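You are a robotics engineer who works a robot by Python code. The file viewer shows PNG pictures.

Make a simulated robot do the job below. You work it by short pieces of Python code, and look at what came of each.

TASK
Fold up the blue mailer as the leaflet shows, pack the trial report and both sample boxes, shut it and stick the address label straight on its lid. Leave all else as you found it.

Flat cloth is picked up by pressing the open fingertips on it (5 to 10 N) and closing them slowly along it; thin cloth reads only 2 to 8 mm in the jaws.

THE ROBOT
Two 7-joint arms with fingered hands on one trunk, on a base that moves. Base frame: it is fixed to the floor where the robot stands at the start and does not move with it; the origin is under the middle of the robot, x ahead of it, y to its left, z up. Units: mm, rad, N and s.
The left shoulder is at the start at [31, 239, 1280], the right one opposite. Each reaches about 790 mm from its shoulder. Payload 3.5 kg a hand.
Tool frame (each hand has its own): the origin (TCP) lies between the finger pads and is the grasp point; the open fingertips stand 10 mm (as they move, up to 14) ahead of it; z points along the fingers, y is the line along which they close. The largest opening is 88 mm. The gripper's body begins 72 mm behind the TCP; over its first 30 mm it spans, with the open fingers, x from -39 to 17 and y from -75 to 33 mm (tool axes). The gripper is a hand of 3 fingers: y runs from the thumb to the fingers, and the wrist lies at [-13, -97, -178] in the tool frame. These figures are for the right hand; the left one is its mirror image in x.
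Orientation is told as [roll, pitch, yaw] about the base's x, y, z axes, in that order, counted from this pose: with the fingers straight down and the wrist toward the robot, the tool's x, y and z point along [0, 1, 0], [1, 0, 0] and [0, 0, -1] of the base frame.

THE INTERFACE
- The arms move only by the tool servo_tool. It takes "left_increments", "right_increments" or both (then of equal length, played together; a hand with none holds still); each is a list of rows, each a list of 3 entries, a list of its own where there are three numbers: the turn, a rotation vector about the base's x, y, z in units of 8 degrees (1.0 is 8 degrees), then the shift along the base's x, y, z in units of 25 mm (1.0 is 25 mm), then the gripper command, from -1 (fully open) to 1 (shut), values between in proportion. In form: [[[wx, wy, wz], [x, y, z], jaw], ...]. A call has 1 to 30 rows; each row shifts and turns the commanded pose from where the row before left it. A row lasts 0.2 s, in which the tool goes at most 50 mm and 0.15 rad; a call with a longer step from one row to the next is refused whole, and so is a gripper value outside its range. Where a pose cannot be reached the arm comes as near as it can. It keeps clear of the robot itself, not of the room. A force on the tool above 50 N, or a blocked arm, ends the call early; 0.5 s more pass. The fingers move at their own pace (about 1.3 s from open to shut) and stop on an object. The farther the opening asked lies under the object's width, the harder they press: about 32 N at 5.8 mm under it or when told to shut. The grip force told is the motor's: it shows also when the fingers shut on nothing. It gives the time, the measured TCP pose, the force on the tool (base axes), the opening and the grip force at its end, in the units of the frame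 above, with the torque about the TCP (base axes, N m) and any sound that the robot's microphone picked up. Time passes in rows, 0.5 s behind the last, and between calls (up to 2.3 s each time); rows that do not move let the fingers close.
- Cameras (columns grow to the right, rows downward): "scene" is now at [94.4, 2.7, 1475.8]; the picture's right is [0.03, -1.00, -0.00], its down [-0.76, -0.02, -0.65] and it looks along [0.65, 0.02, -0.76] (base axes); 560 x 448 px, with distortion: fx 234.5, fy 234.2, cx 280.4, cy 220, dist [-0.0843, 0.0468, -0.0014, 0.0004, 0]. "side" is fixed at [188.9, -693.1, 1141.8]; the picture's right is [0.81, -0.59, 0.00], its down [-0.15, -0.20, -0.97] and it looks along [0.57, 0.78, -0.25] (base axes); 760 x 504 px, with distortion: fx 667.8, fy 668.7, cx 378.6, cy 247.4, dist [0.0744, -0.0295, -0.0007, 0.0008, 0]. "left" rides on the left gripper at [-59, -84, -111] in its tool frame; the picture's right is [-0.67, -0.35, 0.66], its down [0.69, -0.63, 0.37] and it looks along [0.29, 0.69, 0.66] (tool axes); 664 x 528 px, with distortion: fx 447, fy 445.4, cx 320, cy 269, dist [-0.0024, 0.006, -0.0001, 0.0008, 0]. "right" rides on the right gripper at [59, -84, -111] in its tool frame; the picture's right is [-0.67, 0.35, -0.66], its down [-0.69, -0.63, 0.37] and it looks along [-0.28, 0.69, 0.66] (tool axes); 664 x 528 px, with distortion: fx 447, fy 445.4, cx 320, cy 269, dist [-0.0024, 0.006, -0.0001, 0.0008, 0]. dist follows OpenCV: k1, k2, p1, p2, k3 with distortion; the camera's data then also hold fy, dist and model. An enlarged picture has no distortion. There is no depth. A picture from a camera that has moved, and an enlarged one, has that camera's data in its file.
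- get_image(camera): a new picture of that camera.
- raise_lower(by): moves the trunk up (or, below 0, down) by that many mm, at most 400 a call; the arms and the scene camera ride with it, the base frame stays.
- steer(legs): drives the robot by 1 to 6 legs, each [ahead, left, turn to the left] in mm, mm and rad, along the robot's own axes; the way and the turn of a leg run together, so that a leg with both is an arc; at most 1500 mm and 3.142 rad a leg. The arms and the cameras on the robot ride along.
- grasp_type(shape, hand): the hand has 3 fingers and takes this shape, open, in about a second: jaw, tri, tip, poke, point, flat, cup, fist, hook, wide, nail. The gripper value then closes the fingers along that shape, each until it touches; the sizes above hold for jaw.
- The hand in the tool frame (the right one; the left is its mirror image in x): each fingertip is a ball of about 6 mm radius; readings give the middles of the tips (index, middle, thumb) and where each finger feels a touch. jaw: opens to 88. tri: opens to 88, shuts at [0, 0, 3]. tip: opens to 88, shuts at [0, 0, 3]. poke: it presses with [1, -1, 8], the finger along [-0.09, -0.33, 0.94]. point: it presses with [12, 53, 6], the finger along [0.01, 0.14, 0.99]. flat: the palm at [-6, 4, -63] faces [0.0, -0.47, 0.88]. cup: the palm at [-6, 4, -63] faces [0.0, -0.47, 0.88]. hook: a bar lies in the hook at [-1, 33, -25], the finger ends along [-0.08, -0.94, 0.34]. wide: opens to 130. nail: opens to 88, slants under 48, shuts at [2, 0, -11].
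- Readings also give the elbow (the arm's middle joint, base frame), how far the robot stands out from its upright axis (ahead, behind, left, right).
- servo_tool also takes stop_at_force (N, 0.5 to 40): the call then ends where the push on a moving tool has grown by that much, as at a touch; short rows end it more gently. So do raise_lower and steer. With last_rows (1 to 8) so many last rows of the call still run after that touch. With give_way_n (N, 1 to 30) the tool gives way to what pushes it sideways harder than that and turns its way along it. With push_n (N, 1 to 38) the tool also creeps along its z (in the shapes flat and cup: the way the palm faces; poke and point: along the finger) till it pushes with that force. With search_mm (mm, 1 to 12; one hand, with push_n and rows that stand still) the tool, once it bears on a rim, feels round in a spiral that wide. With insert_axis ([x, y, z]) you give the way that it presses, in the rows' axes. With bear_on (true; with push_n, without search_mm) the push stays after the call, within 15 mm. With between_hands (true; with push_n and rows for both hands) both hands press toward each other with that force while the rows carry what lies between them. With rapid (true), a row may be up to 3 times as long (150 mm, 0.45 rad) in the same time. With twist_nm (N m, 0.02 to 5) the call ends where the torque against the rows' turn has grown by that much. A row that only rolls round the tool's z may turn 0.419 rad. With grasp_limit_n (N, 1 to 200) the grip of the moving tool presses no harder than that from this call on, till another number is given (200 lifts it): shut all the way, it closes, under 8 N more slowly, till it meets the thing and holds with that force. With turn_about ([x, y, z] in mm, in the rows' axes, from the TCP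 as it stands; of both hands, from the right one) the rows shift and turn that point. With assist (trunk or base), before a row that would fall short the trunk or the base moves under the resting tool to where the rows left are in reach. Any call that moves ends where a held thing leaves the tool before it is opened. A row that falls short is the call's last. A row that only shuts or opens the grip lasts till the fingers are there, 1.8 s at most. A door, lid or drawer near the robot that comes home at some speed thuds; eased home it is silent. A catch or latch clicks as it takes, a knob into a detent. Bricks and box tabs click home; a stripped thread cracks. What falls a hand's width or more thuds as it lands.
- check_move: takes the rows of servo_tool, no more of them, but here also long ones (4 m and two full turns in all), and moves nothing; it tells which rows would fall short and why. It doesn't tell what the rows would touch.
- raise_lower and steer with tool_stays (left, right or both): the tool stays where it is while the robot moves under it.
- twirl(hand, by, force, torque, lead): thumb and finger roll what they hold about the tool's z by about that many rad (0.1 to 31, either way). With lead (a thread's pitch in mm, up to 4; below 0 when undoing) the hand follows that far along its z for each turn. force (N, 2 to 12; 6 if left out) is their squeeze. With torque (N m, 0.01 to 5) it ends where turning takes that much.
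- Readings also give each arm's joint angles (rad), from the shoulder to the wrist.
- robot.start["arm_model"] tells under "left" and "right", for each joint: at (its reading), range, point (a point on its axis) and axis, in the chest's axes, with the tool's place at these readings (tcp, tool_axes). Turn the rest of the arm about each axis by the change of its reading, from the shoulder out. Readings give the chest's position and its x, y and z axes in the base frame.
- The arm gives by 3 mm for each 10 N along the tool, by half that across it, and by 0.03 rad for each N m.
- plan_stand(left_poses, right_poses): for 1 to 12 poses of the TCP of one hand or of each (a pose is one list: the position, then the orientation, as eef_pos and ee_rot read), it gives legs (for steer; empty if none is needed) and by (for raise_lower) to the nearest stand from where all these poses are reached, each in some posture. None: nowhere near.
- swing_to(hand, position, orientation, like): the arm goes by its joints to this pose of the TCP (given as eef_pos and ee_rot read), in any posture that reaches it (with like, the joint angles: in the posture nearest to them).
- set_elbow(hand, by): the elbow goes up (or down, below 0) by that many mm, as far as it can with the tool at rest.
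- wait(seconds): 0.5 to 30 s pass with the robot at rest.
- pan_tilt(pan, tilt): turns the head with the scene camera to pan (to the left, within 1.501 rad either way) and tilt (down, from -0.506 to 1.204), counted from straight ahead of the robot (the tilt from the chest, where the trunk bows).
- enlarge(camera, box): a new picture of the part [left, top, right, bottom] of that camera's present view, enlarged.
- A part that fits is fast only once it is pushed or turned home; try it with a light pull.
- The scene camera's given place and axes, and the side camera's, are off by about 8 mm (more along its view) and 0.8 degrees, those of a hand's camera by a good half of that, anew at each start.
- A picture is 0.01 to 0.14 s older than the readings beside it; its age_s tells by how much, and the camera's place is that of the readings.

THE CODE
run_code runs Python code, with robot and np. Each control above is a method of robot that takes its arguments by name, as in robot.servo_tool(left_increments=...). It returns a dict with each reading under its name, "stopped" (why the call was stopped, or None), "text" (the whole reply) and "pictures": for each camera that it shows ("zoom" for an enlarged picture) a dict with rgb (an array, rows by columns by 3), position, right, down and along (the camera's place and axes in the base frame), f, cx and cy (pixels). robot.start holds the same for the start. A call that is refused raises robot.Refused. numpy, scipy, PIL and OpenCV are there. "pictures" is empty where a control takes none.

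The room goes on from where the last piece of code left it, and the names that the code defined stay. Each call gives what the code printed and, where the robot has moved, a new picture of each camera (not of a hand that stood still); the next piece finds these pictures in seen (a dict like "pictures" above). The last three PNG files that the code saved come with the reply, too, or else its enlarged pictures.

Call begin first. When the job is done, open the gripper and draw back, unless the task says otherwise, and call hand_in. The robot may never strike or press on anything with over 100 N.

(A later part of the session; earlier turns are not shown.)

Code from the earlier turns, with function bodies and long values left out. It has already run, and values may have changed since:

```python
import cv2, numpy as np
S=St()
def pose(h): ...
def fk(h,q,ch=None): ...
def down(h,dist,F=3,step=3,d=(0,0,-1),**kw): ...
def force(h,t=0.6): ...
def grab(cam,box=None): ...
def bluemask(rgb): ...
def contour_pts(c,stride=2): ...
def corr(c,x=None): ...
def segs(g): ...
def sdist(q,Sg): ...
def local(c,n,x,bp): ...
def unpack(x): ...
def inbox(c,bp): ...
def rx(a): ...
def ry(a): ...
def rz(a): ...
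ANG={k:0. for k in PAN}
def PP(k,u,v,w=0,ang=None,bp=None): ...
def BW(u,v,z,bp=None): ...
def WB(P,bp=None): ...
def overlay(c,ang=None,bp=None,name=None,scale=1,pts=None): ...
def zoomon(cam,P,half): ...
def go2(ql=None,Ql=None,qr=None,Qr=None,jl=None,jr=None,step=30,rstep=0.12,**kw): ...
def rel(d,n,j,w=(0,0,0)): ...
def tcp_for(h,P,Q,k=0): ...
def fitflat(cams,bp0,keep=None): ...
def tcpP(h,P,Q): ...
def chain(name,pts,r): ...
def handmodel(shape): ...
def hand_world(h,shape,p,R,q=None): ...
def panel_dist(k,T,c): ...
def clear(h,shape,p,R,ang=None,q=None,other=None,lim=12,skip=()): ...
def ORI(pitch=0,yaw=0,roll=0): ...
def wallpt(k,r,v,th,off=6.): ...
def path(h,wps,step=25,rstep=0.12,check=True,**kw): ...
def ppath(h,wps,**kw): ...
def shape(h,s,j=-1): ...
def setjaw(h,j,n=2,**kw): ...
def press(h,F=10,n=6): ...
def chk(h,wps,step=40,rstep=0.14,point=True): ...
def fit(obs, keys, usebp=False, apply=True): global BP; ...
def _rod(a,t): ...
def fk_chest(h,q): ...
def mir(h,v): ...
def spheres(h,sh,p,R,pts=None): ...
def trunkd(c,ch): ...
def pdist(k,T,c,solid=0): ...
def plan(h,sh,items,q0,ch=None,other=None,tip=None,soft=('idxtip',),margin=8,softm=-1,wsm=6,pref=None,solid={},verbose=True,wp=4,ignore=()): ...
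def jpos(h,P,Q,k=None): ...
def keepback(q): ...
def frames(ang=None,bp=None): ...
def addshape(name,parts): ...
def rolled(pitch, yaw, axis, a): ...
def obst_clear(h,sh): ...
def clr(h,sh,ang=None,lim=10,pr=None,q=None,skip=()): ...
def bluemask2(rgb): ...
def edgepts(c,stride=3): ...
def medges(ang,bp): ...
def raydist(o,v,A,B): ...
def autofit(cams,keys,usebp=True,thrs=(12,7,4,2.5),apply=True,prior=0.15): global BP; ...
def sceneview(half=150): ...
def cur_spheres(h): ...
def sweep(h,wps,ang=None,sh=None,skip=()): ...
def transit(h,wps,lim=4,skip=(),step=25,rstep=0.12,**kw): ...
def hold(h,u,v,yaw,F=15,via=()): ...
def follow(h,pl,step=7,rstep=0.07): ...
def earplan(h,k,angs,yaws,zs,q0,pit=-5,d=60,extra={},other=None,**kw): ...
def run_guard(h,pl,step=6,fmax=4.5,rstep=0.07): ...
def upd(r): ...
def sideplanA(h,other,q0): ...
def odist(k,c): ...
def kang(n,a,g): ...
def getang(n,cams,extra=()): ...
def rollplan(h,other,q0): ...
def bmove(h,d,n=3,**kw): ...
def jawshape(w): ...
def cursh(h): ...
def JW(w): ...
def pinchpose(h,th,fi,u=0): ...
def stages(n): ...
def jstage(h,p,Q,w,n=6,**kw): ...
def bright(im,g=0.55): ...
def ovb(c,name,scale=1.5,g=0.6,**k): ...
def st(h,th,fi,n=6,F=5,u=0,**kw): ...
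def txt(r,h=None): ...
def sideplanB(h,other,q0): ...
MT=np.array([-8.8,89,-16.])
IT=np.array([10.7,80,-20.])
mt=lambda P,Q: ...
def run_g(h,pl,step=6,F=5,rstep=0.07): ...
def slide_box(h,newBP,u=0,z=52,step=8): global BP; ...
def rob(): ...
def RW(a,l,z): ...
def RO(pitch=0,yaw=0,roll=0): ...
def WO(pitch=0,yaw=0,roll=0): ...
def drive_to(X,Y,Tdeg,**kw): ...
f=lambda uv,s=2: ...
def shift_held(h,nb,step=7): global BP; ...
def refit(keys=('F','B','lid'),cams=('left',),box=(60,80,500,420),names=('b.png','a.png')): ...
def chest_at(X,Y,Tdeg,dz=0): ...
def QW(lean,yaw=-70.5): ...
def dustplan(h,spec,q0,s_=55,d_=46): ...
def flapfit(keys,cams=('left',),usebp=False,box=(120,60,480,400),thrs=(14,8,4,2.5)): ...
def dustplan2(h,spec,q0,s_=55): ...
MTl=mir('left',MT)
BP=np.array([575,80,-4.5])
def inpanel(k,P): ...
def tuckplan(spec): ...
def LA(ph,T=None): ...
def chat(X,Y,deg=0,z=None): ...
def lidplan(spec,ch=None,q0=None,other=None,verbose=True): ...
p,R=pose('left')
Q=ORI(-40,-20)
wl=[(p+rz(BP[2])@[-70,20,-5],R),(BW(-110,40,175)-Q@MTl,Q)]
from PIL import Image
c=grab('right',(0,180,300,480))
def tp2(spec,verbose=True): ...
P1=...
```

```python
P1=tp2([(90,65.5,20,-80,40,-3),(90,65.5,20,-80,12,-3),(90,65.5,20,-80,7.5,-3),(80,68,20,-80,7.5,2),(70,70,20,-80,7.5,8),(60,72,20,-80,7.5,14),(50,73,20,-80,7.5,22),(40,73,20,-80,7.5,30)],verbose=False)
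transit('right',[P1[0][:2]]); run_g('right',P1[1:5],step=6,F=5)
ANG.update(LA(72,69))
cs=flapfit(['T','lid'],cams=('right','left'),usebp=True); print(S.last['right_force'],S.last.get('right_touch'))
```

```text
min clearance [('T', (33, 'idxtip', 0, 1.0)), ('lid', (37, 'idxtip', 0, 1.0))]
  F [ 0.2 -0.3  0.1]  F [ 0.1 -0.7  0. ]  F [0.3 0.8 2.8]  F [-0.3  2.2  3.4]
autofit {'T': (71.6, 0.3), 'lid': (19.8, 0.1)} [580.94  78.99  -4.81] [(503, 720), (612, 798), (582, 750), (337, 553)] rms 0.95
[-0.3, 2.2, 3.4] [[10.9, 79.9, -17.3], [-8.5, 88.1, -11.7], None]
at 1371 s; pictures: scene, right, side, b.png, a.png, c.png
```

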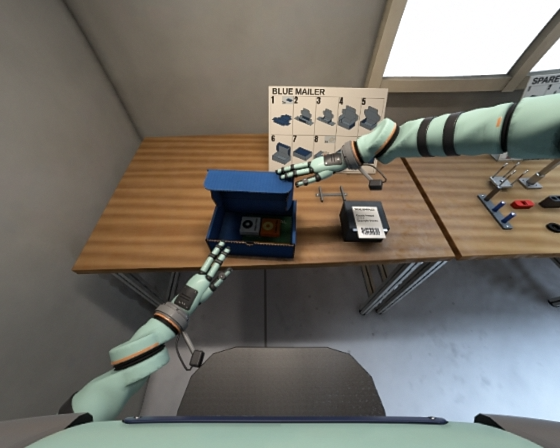

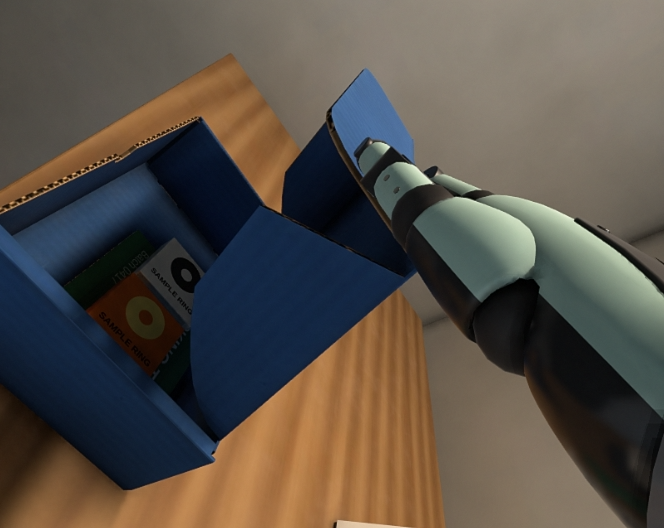

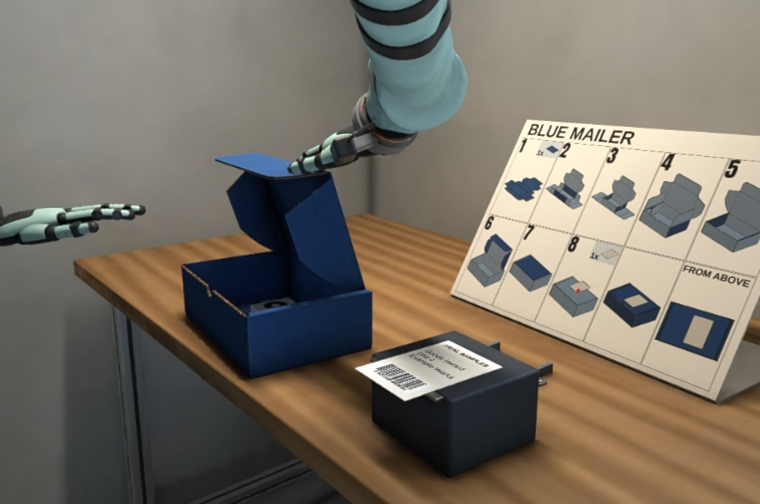

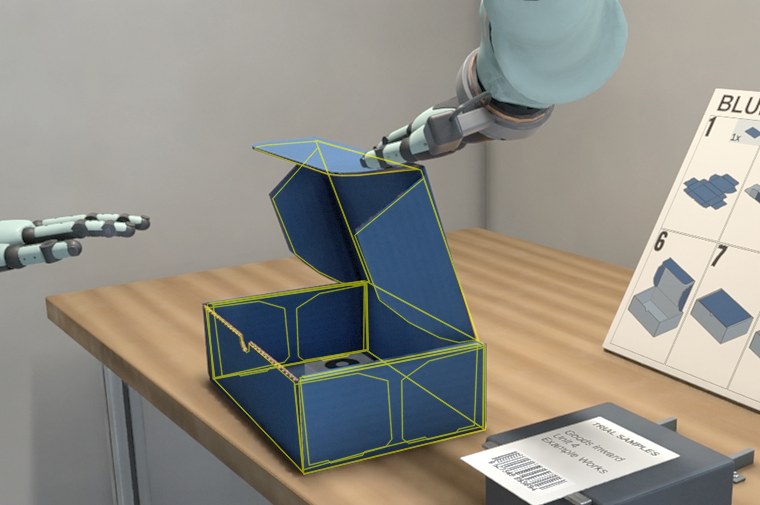

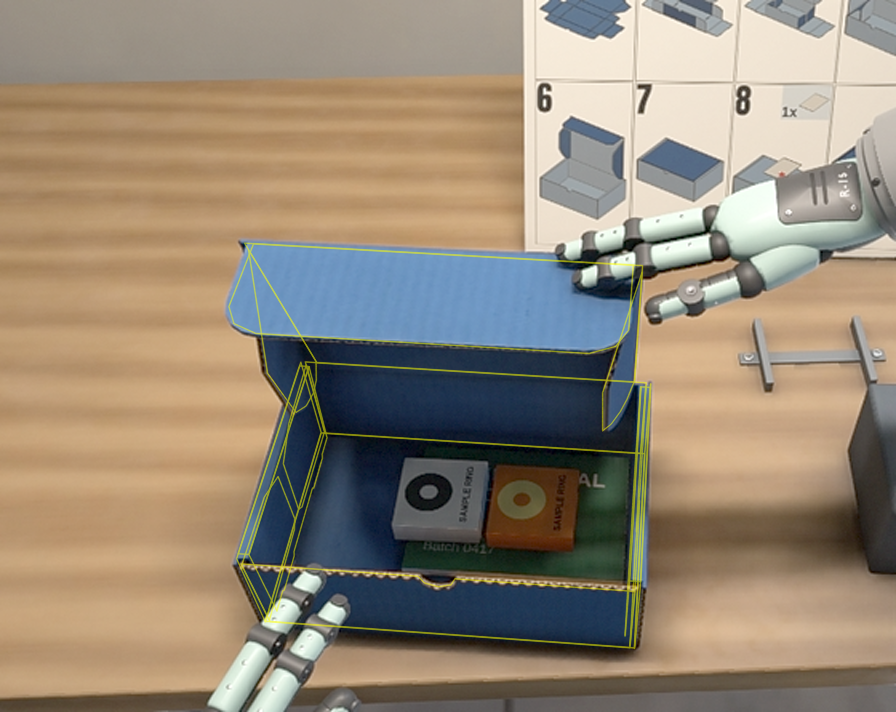

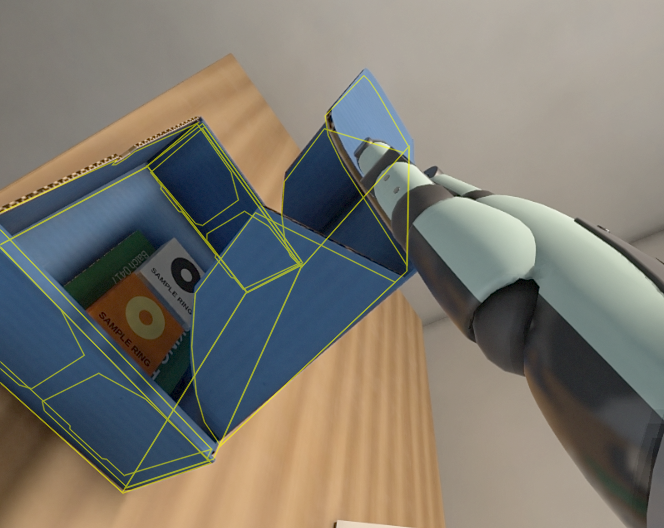

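```python
run_g('right',P1[5:],step=6,F=6)
ANG.update(LA(42,73))
cs=flapfit(['T','lid'],cams=('right','left'),usebp=True); print(S.last['right_force'],S.last.get('right_touch'))
```

```text
F [-0.5  0.9  4.8]  F [-2.6 -1.   5.6]  F [-3.1 -0.3  3. ]
autofit {'T': (74.1, 0.4), 'lid': (50.1, 0.1)} [583.98  79.15  -3.72] [(391, 561), (273, 424), (704, 931), (405, 653)] rms 0.89
[-3.1, -0.3, 3.0] [[8.5, 78.8, -16.8], [-9.5, 89.4, -13.6], None]
at 1376 s; pictures: scene, right, side, b.png, a.png, c.png
```

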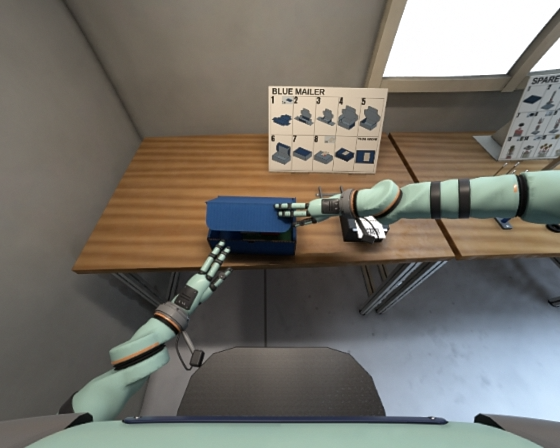

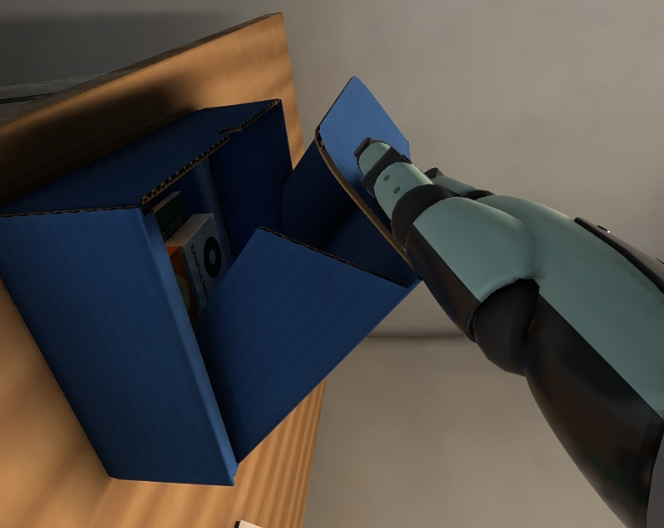

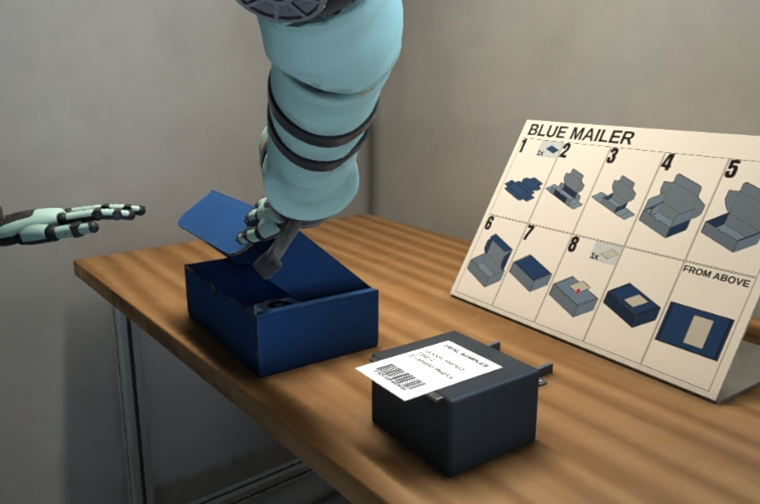

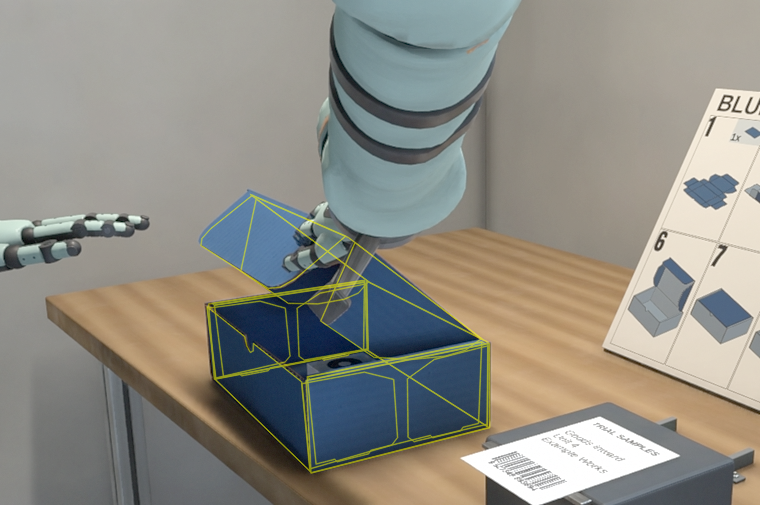

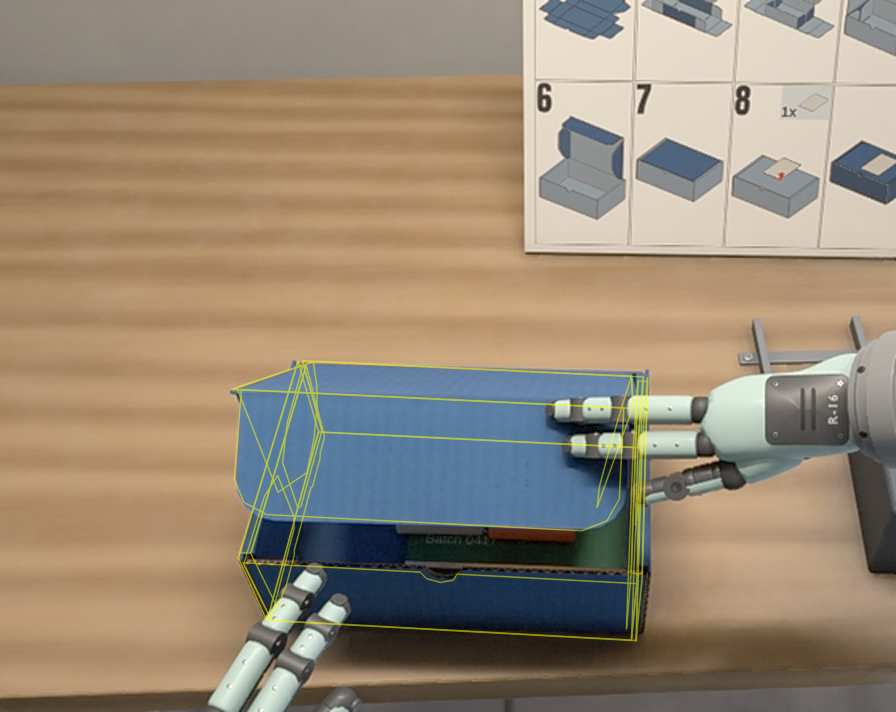

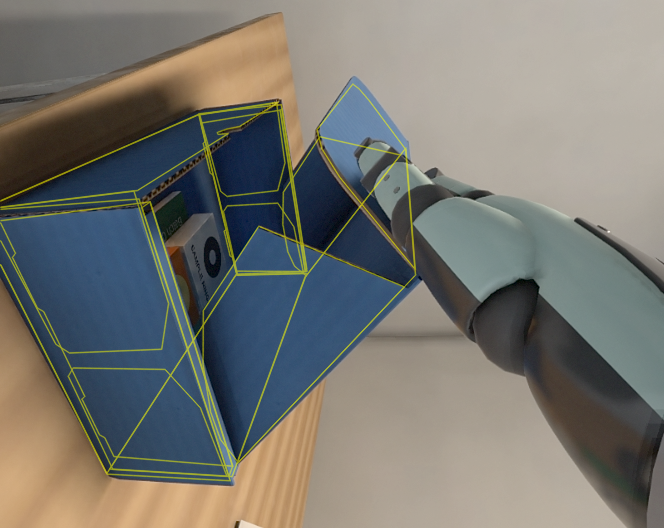

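```python
P2=tp2([(50,72,20,-80,9,22),(60,70,20,-80,9,14),(70,67,20,-80,10,8),(78,65,20,-80,16,3),(80,65,20,-80,35,0)],verbose=False)
run_g('right',P2,step=10,F=6)
ANG.update(LA(74,66))
cs=flapfit(['T','lid','F'],cams=('right','left'),usebp=True); print(S.last['right_force'],S.last.get('right_touch'))
```

```text
F [-2.4 -1.   4.2]  F [-0.5  0.6  0.4]  F [0.2 0.  0. ]  F [-0.1  0.   0.4]  F [-0.4 -0.1  0.5]
autofit {'T': (36.4, 0.5), 'lid': (23.1, 0.2), 'F': (88.1, 0.2)} [586.12  79.03  -3.3 ] [(339, 766), (388, 660), (453, 722), (312, 626)] rms 0.86
[-0.4, -0.1, 0.5] None
at 1383 s; pictures: scene, right, side, b.png, a.png, c.png
```

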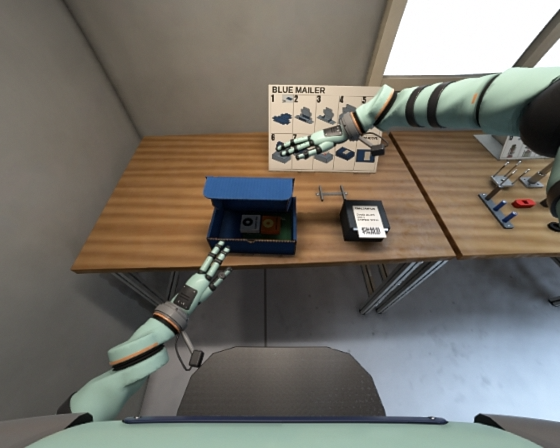

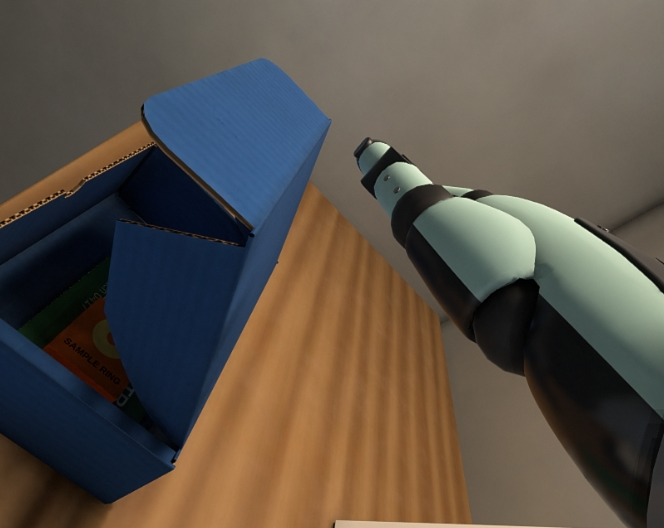

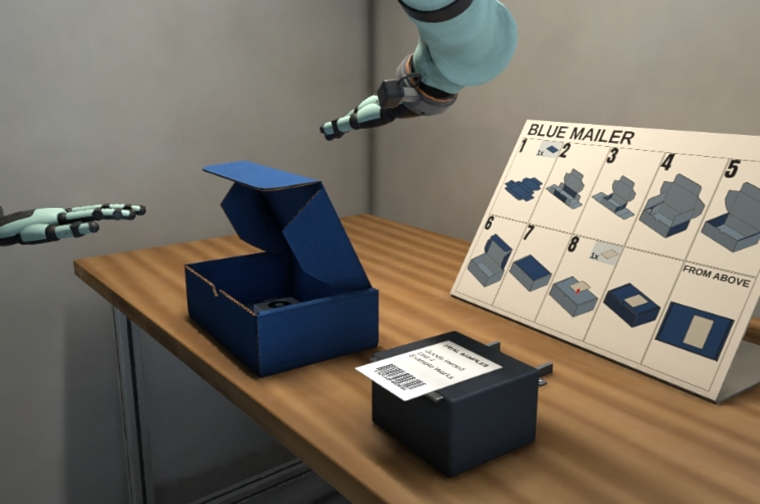

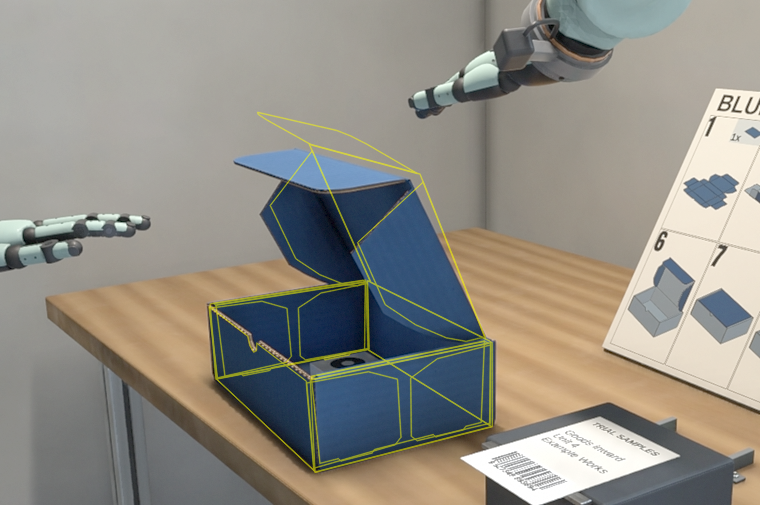

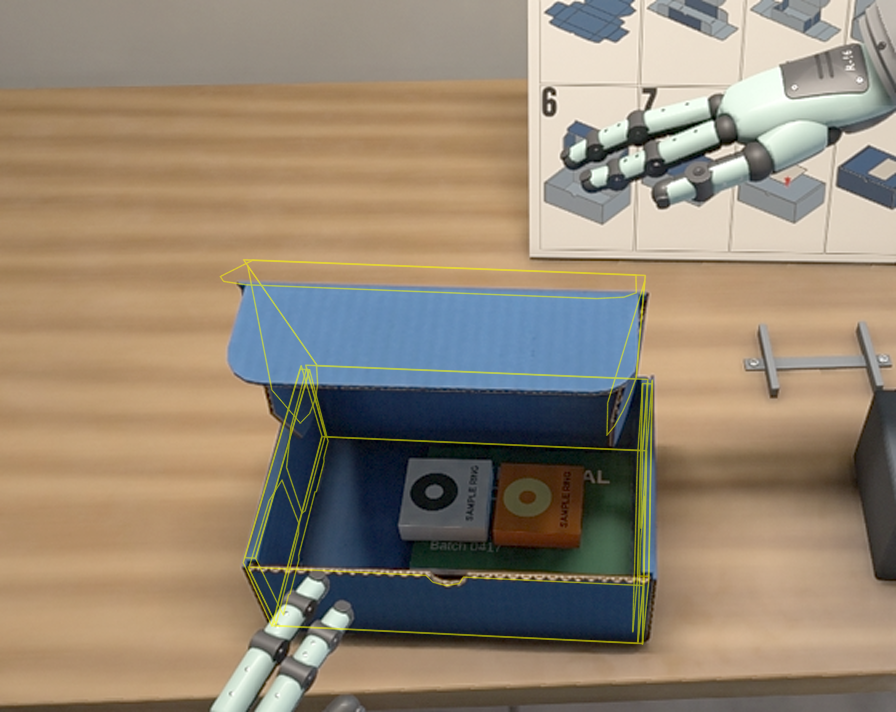

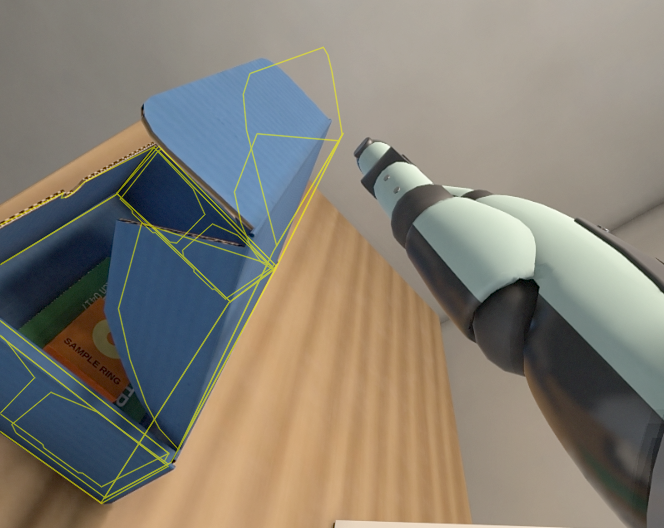

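```python
ANG.update(LA(62,66))
cs=flapfit(['T','lid','F','B','DL','DR'],cams=('right','left'),usebp=True); ovb(cs[3],'a.png',1)
PL=lidplan([(62,66,135,-45,30,-16,20),(62,66,135,-45,8,-16,20),(50,66,130,-45,7.5,-16,18),(40,66,115,-45,7.5,-16,14),(31,66,100,-45,7.5,-16,10)],other=cur_spheres('left'))
```

```text
autofit {'T': (66.1, 0.3), 'lid': (25.0, 0.3), 'F': (87.3, 0.2), 'B': (91.9, 0.2), 'DL': (107.2, 0.5), 'DR': (106.8, 0.3)} [587.37  79.    -2.78] [(554, 773), (452, 657), (643, 752), (396, 646)] rms 0.86
0 [ 20. -16.  87.] err 0.0 [ 1.6  0.5 -2.1  0.7 -0.2  1.4  1.2] {}
1 [43. -4. 79.] err 0.3 [ 1.6  0.4 -2.1  0.6 -0.4  1.7  1.6] {'idx/lid': 3, 'idxtip/lid': -3, 'idx/T': 3, 'idxtip/T': -3}
2 [35. -8. 88.] err 0.2 [ 1.5  0.4 -2.   0.6 -0.5  1.7  1.3] {'idxtip/lid': -2, 'idxtip/T': 1}
3 [ 28. -10.  92.] err 0.1 [ 1.5  0.4 -2.   0.6 -0.5  1.6  1.3] {'idxtip/lid': -1}
4 [ 21. -11.  92.] err 0.1 [ 1.5  0.5 -2.   0.8 -0.4  1.4  1.2] {'idxtip/lid': -1}
at 1383 s; pictures: b.png, c.png, a.png
```

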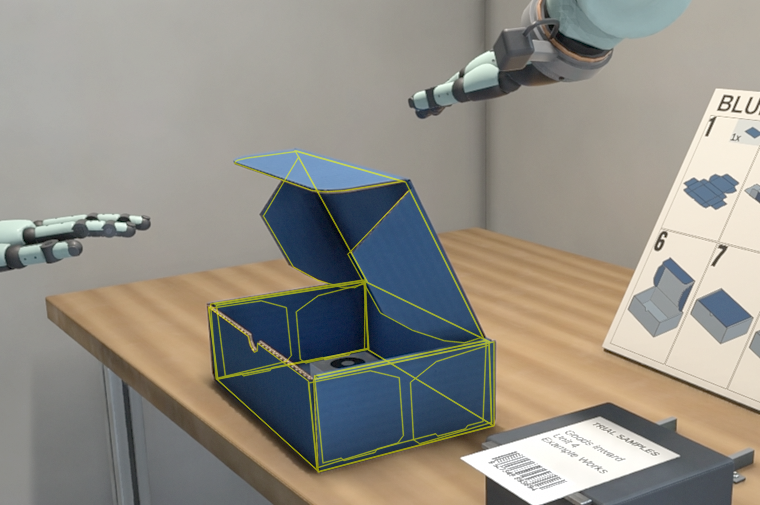

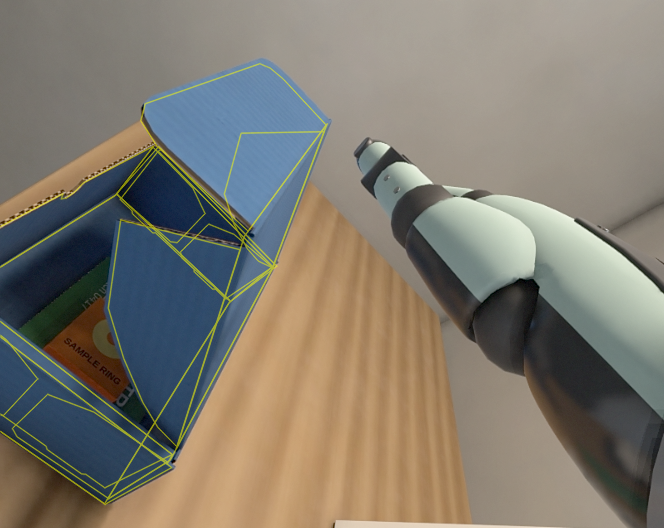

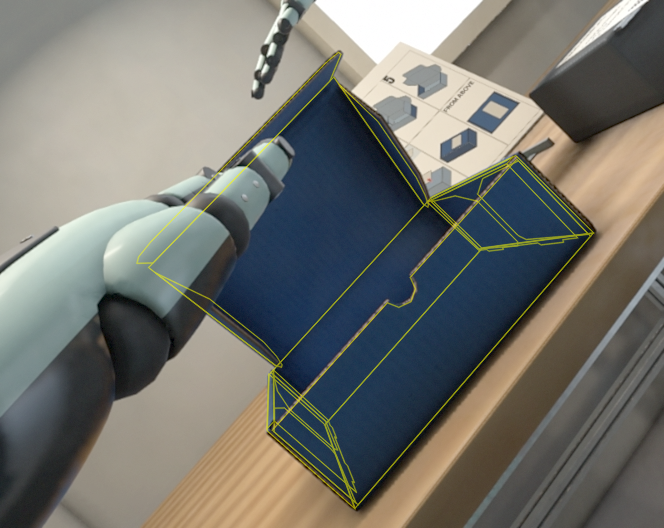

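```python
def lidplan(spec,ch=None,q0=None,other=None,verbose=True,yaw=92):
    items=[(PP('lid',155+s,v,-o,LA(ph,T)),LA(ph,T)) for ph,T,s,v,o,pi,ro in spec]
    prefs=[rolled(pi,yaw,(0,1,0),ro) for *_,pi,ro in spec]
    return plan('right','flat',items,np.array(S.last['right_joint angles']) if q0 is None else q0,ch=ch,solid={'lid':1},other=other,tip=IT,pref=prefs,soft=('idxtip',),softm=-1,wp=10,wsm=2,margin=2,verbose=verbose)[0]
PL=lidplan([(63,66,140,-60,30,-14,15),(63,66,140,-60,8,-14,18),(52,66,135,-60,7.5,-14,16),(42,66,120,-60,7.5,-14,12),(32,66,100,-60,7.5,-14,8),(22,104,100,-60,7.5,-14,4)],other=cur_spheres('left'))
print(sweep('right',[w[:2] for w in PL[:2]])); print(chk('right',[w[:2] for w in PL],point=False))
def leftplan(spec,verbose=True,pit=-28,yaw=-18):
    its=[(PP('T',311+d,v,-o,LA(ph,T)),LA(ph,T)) for ph,T,d,v,o in spec]
    return plan('left','flat',its,np.array(S.last['left_joint angles']),solid={'T':1},tip=np.array(MT),pref=ORI(pit,yaw),soft=('midtip',),wp=10,wsm=2,margin=2,verbose=verbose)[0]
LL=leftplan([(32,66,52,0,30),(32,66,52,0,8),(32,85,52,0,8),(29,104,50,0,8),(21,104,44,0,8)])
print(chk('left',[w[:2] for w in LL],point=False))
```

```text
0 [ 15. -14.  87.] err 0.0 [ 1.6  0.5 -2.1  0.7 -0.3  1.4  1.2] {}
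1 [ 20. -10.  87.] err 0.0 [ 1.6  0.5 -2.1  0.8 -0.3  1.4  1.3] {'thumbtip/lid': 3, 'thumbtip/T': 1}
2 [20. -9. 89.] err 0.0 [ 1.7  0.5 -2.1  0.9 -0.3  1.3  1.3] {'thumbtip/lid': 2, 'thumbtip/T': 1}
3 [ 15. -11.  91.] err 0.0 [ 1.6  0.5 -2.1  0.9 -0.3  1.2  1.2] {'thumbtip/lid': 1}
4 [  9. -13.  90.] err 0.0 [ 1.5  0.6 -2.   1.  -0.2  1.   1.2] {'thumbtip/lid': 2}
5 [  4. -14.  91.] err 0.0 [ 1.5  0.6 -2.   1.1 -0.2  0.9  1.1] {'midtip/lid': 4, 'thumbtip/lid': 3}
{'lid': (0, 'idxtip', 1, 1.0), 'T': (1, 'thumbtip', 1, 1.0), 'DR': (7, 'thumbtip', 1, 0.5)}
every row is in reach
0 [ -0. -38. -17.] err 0.0 [-0.3  0.3 -0.5  2.3 -0.1 -0.6  0.5] {}
1 [ -0. -31. -18.] err 0.0 [-0.3  0.2 -0.5  2.3  0.1 -0.8  0.4] {}
2 [  0. -28. -18.] err 0.0 [-0.2  0.2 -0.5  2.2  0.2 -0.8  0.4] {}
3 [  0. -28. -18.] err 0.0 [-0.2  0.2 -0.5  2.2  0.1 -0.8  0.4] {}
4 [ -0. -28. -18.] err 0.0 [-0.2  0.2 -0.5  2.1  0.1 -0.7  0.3] {}
every row is in reach
at 1383 s; pictures: scene, side
```

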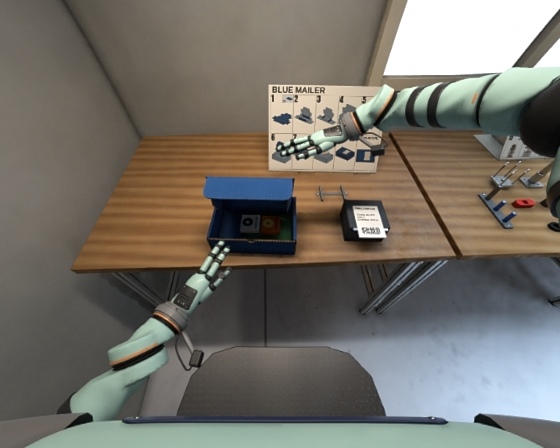

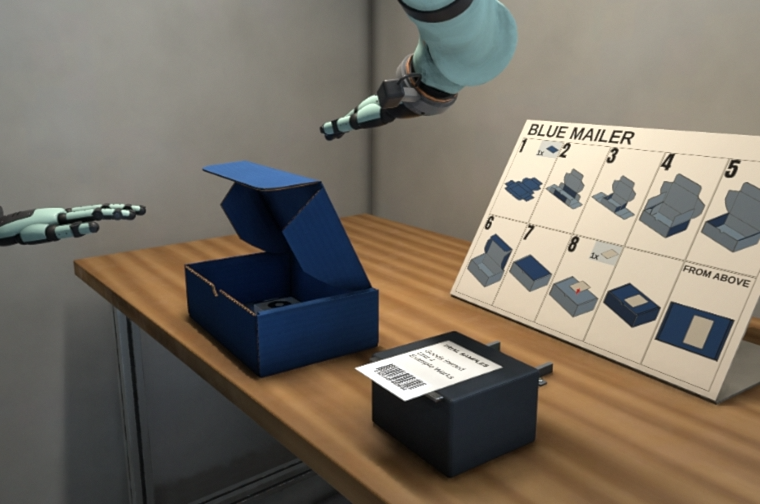

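```python
PL=lidplan([(63,66,140,-60,30,-14,15),(63,66,140,-60,8,-14,18),(54,66,128,-60,7.5,-14,16),(46,66,108,-58,7.5,-14,14),(39,66,86,-56,7.5,-14,12),(33,66,66,-55,7.5,-14,10)],other=cur_spheres('left'))
transit('right',[PL[0][:2]]); run_g('right',PL[1:],step=6,F=6)
ANG.update(LA(35,66))
cs=flapfit(['T','lid'],cams=('right','left'),usebp=True); print(S.last['right_force'],S.last.get('right_touch'),180-ANG['B']-ANG['lid'])
```

```text
0 [ 15. -14.  87.] err 0.0 [ 1.6  0.5 -2.1  0.7 -0.3  1.4  1.2] {}
1 [ 20. -10.  87.] err 0.0 [ 1.6  0.5 -2.1  0.8 -0.3  1.4  1.3] {'thumbtip/lid': 3, 'thumbtip/T': 1}
2 [21. -9. 92.] err 0.0 [ 1.6  0.4 -2.1  0.6 -0.4  1.6  1.2] {'thumbtip/lid': 1, 'thumbtip/T': 1}
3 [ 17. -11.  91.] err 0.0 [ 1.5  0.4 -2.1  0.7 -0.3  1.4  1.2] {'thumbtip/lid': 1}
4 [ 14. -12.  90.] err 0.0 [ 1.5  0.4 -2.1  0.6 -0.3  1.3  1.1] {'thumbtip/lid': 2}
5 [ 10. -12.  89.] err 0.0 [ 1.5  0.4 -2.   0.6 -0.3  1.3  1.1] {'thumbtip/lid': 2}
min clearance [('lid', (13, 'thumbtip', 0, 1.0)), ('T', (13, 'thumbtip', 0, 1.0))]
  F [-0.3  0.1  0.7]  F [-0.5  1.   2.8]  F [ 1.1 -0.6  0.3]  F [0.9 0.5 1.7]  F [ 0.2 -1.1  1.4]
autofit {'T': (68.7, 0.4), 'lid': (54.7, 0.1)} [587.47  78.58  -2.68] [(462, 678), (323, 450), (464, 623), (386, 589)] rms 0.77
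[0.2, -1.1, 1.4] [None, None, [39.6, 49.5, -33.2]] 33.439642819423106
at 1392 s; pictures: scene, right, side, b.png, a.png, c.png
```

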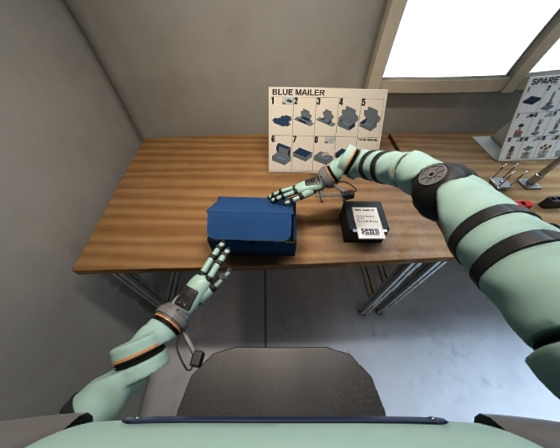

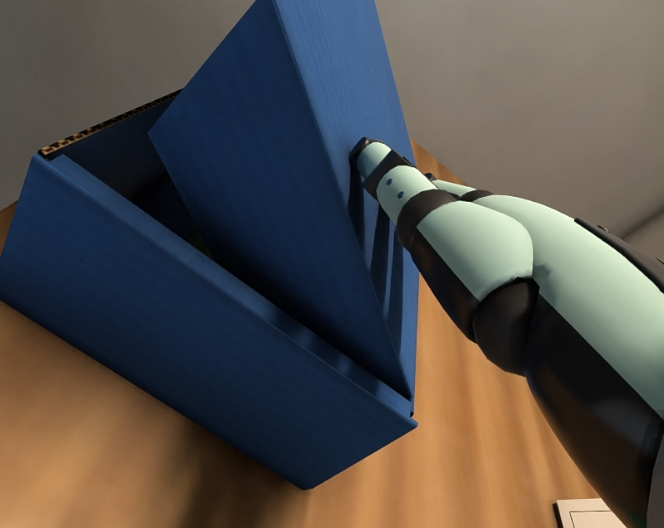

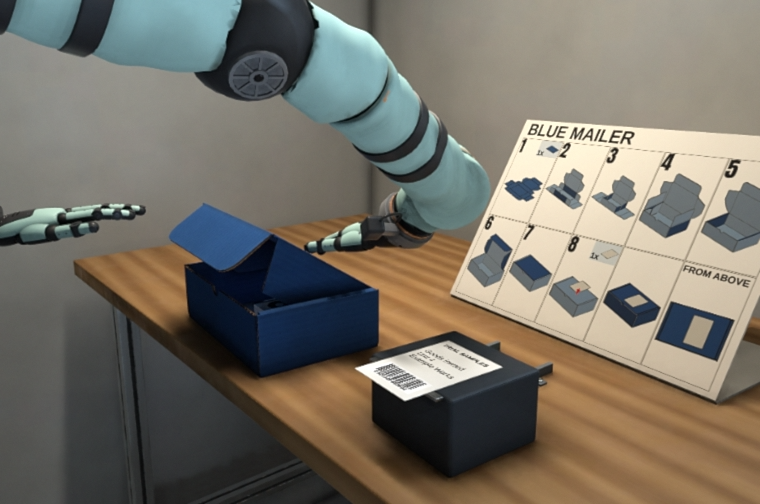

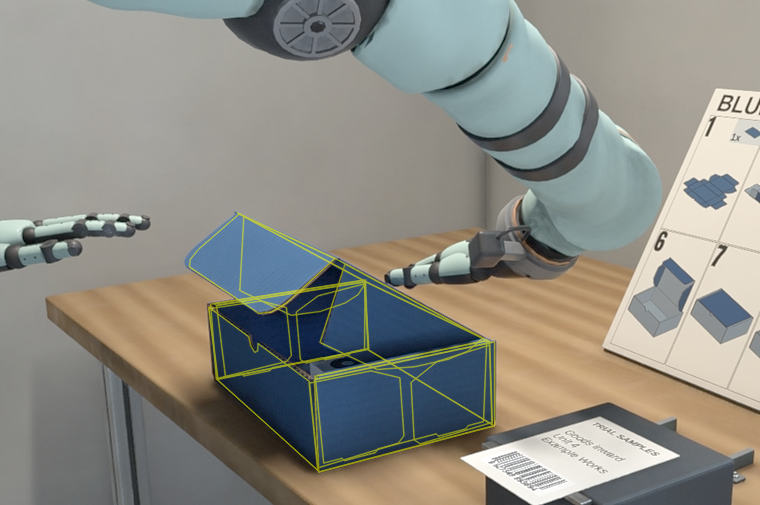

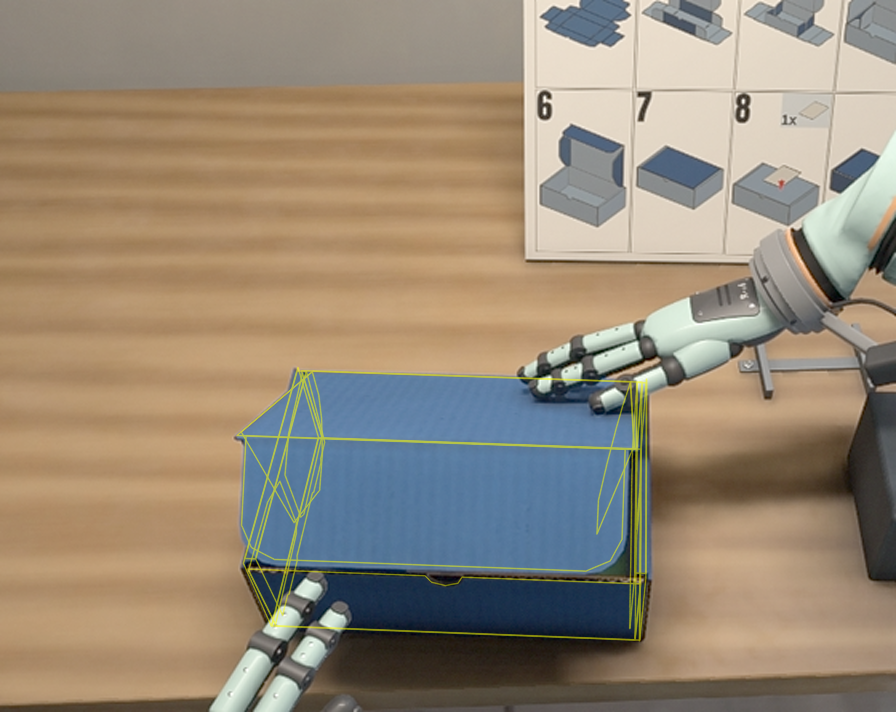

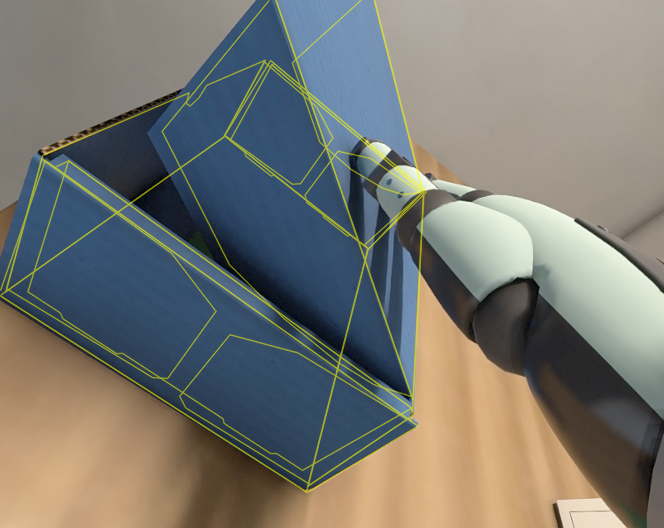

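```python
ANG['T']=67
LL=leftplan([(33,67,52,-30,35),(33,67,52,-30,14),(33,67,52,-30,8),(33,78,52,-30,8),(32.5,88,52,-30,8)],pit=-30)
p,R=pose('left'); 
print(sweep('left',[w[:2] for w in LL[:2]])); print(chk('left',[w[:2] for w in LL],point=False))
transit('left',[LL[0][:2]]); run_g('left',LL[1:],step=5,F=5)
ANG.update(LA(33,86))
cs=flapfit(['T','lid'],cams=('left','right'),usebp=True); print(S.last['right_force'],S.last.get('right_touch'),S.last['left_force'],S.last.get('left_touch'),180-ANG['B']-ANG['lid'])
```

```text
0 [ -0. -36. -19.] err 0.0 [-0.2  0.3 -0.6  2.3 -0.2 -0.7  0.6] {}
1 [ -0. -30. -18.] err 0.0 [-0.2  0.3 -0.6  2.3 -0.1 -0.9  0.6] {}
2 [  0. -30. -18.] err 0.0 [-0.2  0.3 -0.6  2.2 -0.1 -0.9  0.6] {}
3 [  0. -30. -18.] err 0.0 [-0.2  0.3 -0.6  2.2 -0.1 -0.8  0.6] {}
4 [  0. -30. -18.] err 0.0 [-0.2  0.3 -0.6  2.2 -0.1 -0.8  0.6] {}
{'lid': (47, 'midtip', 1, 1.0), 'T': (6, 'midtip', 1, 1.0), 'F': (65, 'midtip', 1, 1.0), 'DR': (78, 'idxtip', 1, 1.0), 'eFR': (90, 'thumbtip', 1, 1.0), 'SR': (92, 'idxtip', 1, 1.0), 'KR': (88, 'idxtip', 1, 1.0), 'IR': (88, 'idxtip', 1, 1.0)}
every row is in reach
min clearance [('T', (27, 'midtip', 0, 1.0)), ('lid', (56, 'midtip', 0, 1.0))]
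  F [ 0.5 -0.2  0. ]  F [-0.7  0.4 -0.5]  F [-1.  -0.3  0.4]  F [-1.9  0.6  1.3]
autofit {'T': (84.4, 0.4), 'lid': (57.2, 0.1)} [587.42  78.52  -2.63] [(399, 578), (312, 435), (292, 556), (509, 658)] rms 0.8
[0.1, -0.5, -0.4] None [-1.9, 0.6, 1.3] [None, [9.2, 91.8, -12.8], None] 30.906764392868418
at 1397 s; pictures: scene, left, side, b.png, a.png, c.png
```

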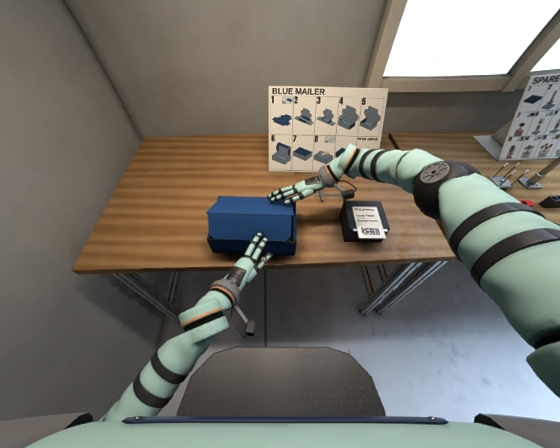

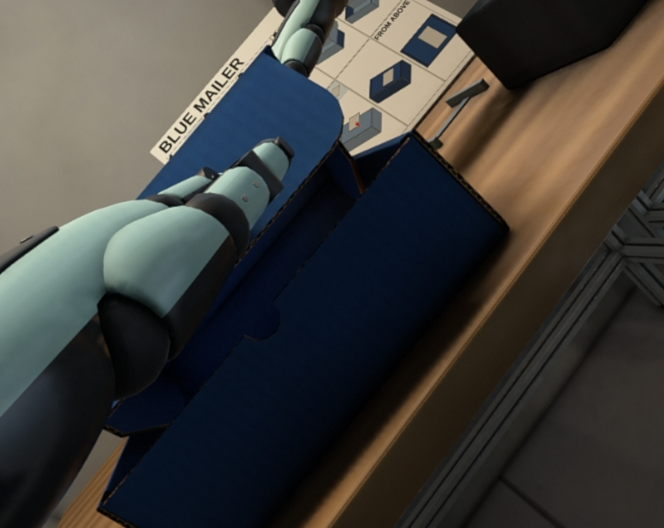

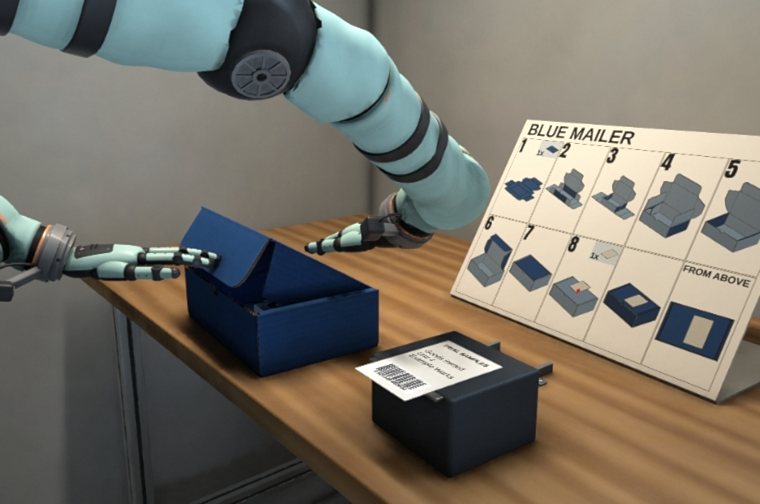

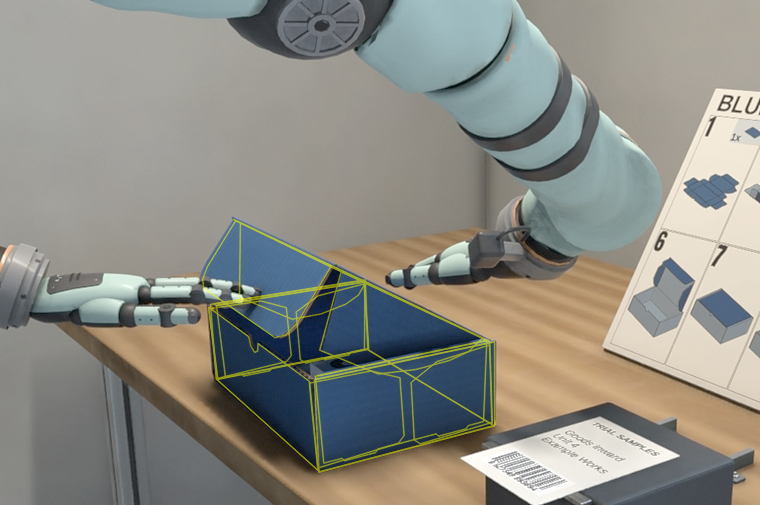

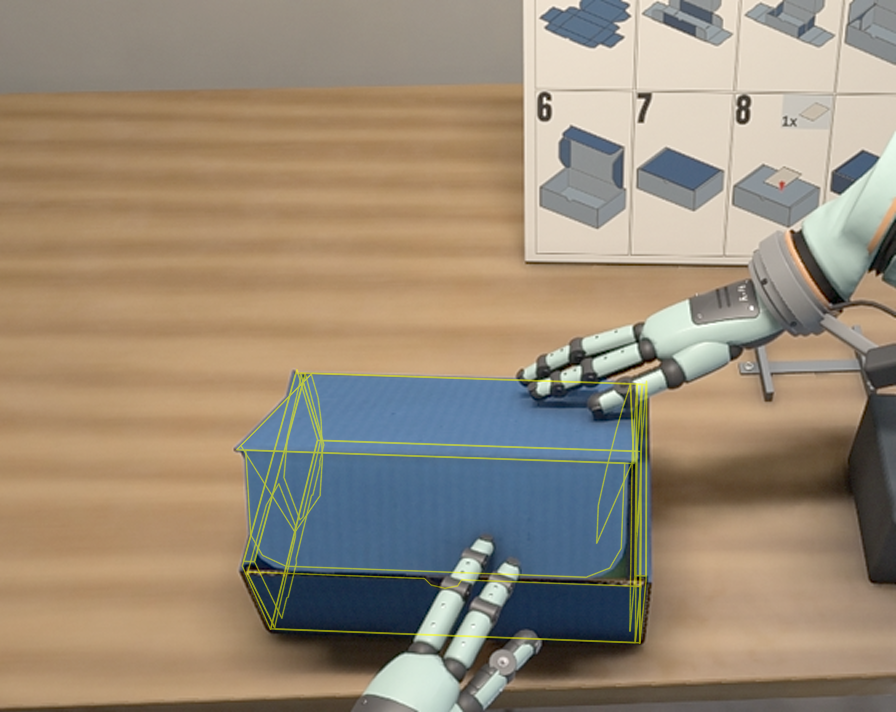

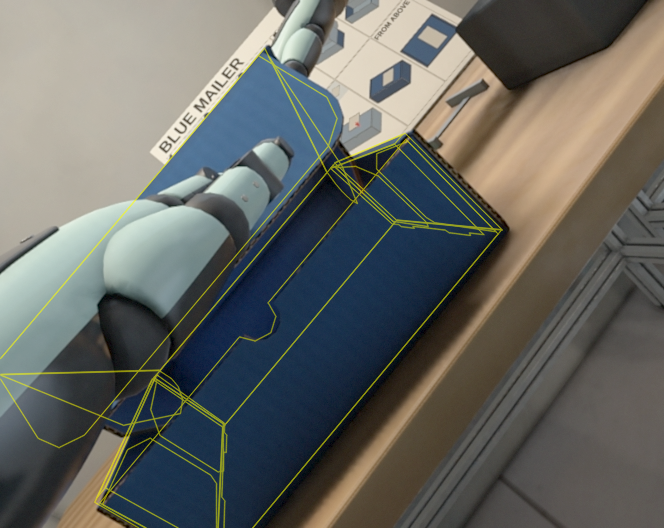

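```python
PL=lidplan([(31,85,60,-55,20,-16,12),(31,85,34,-50,18,-18,14),(31,85,34,-50,8.5,-18,14)],other=cur_spheres('left'),yaw=80)
print(sweep('right',[w[:2] for w in PL])); print(chk('right',[w[:2] for w in PL],point=False))
run_g('right',PL,step=6,F=4)
r=press('right',4,n=8)
cs=flapfit(['T','lid'],cams=('left','right'),usebp=True); print(S.last['right_force'],S.last.get('right_touch'),S.last['left_force'],S.last.get('left_touch'),180-ANG['B']-ANG['lid'])
```

```text
0 [ 12. -14.  77.] err 0.0 [ 1.5  0.5 -2.1  0.9 -0.1  0.9  1.3] {}
1 [ 14. -15.  75.] err 0.1 [ 1.4  0.4 -2.1  0.6 -0.   1.1  1.2] {}
2 [ 15. -13.  75.] err 0.0 [ 1.4  0.4 -2.1  0.6 -0.1  1.1  1.3] {'thumbtip/lid': 2}
{'B': (11, 'midtip', 2, 1.0), 'lid': (1, 'idxtip', 2, 1.0), 'T': (58, 'thumb', 0, 0.33), 'eFR': (65, 'thumb', 2, 1.0), 'eBR': (43, 'mid', 2, 1.0), 'SR': (40, 'palm', 2, 1.0), 'KR': (39, 'mid', 2, 1.0), 'IR': (39, 'mid', 2, 1.0), 'DR': (9, 'thumb', 2, 1.0), 'dispenser': (65, 'flange', 2, 1.0), 'floor': (86, 'midtip', 2, 1.0), 'table': (89, 'midtip', 2, 1.0)}
every row is in reach
  F [-0.1 -0.4 -0.8]  F [0.7 0.  0.5]  F [1.7 0.2 0.2]
press [620.4, -47.0, 858.2] [0.6, 0.8, 2.8] [None, None, [40.3, 48.7, -32.6]]
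autofit {'T': (82.8, 0.8), 'lid': (59.2, 0.1)} [588.82  79.13  -2.4 ] [(392, 570), (212, 331), (313, 541), (416, 549)] rms 0.68
[0.6, 0.8, 2.8] [None, None, [40.3, 48.7, -32.6]] [-1.4, 0.2, 1.0] [None, [10.3, 91.1, -12.0], None] 28.921759198458766
at 1403 s; pictures: scene, right, side, b.png, a.png, c.png
```

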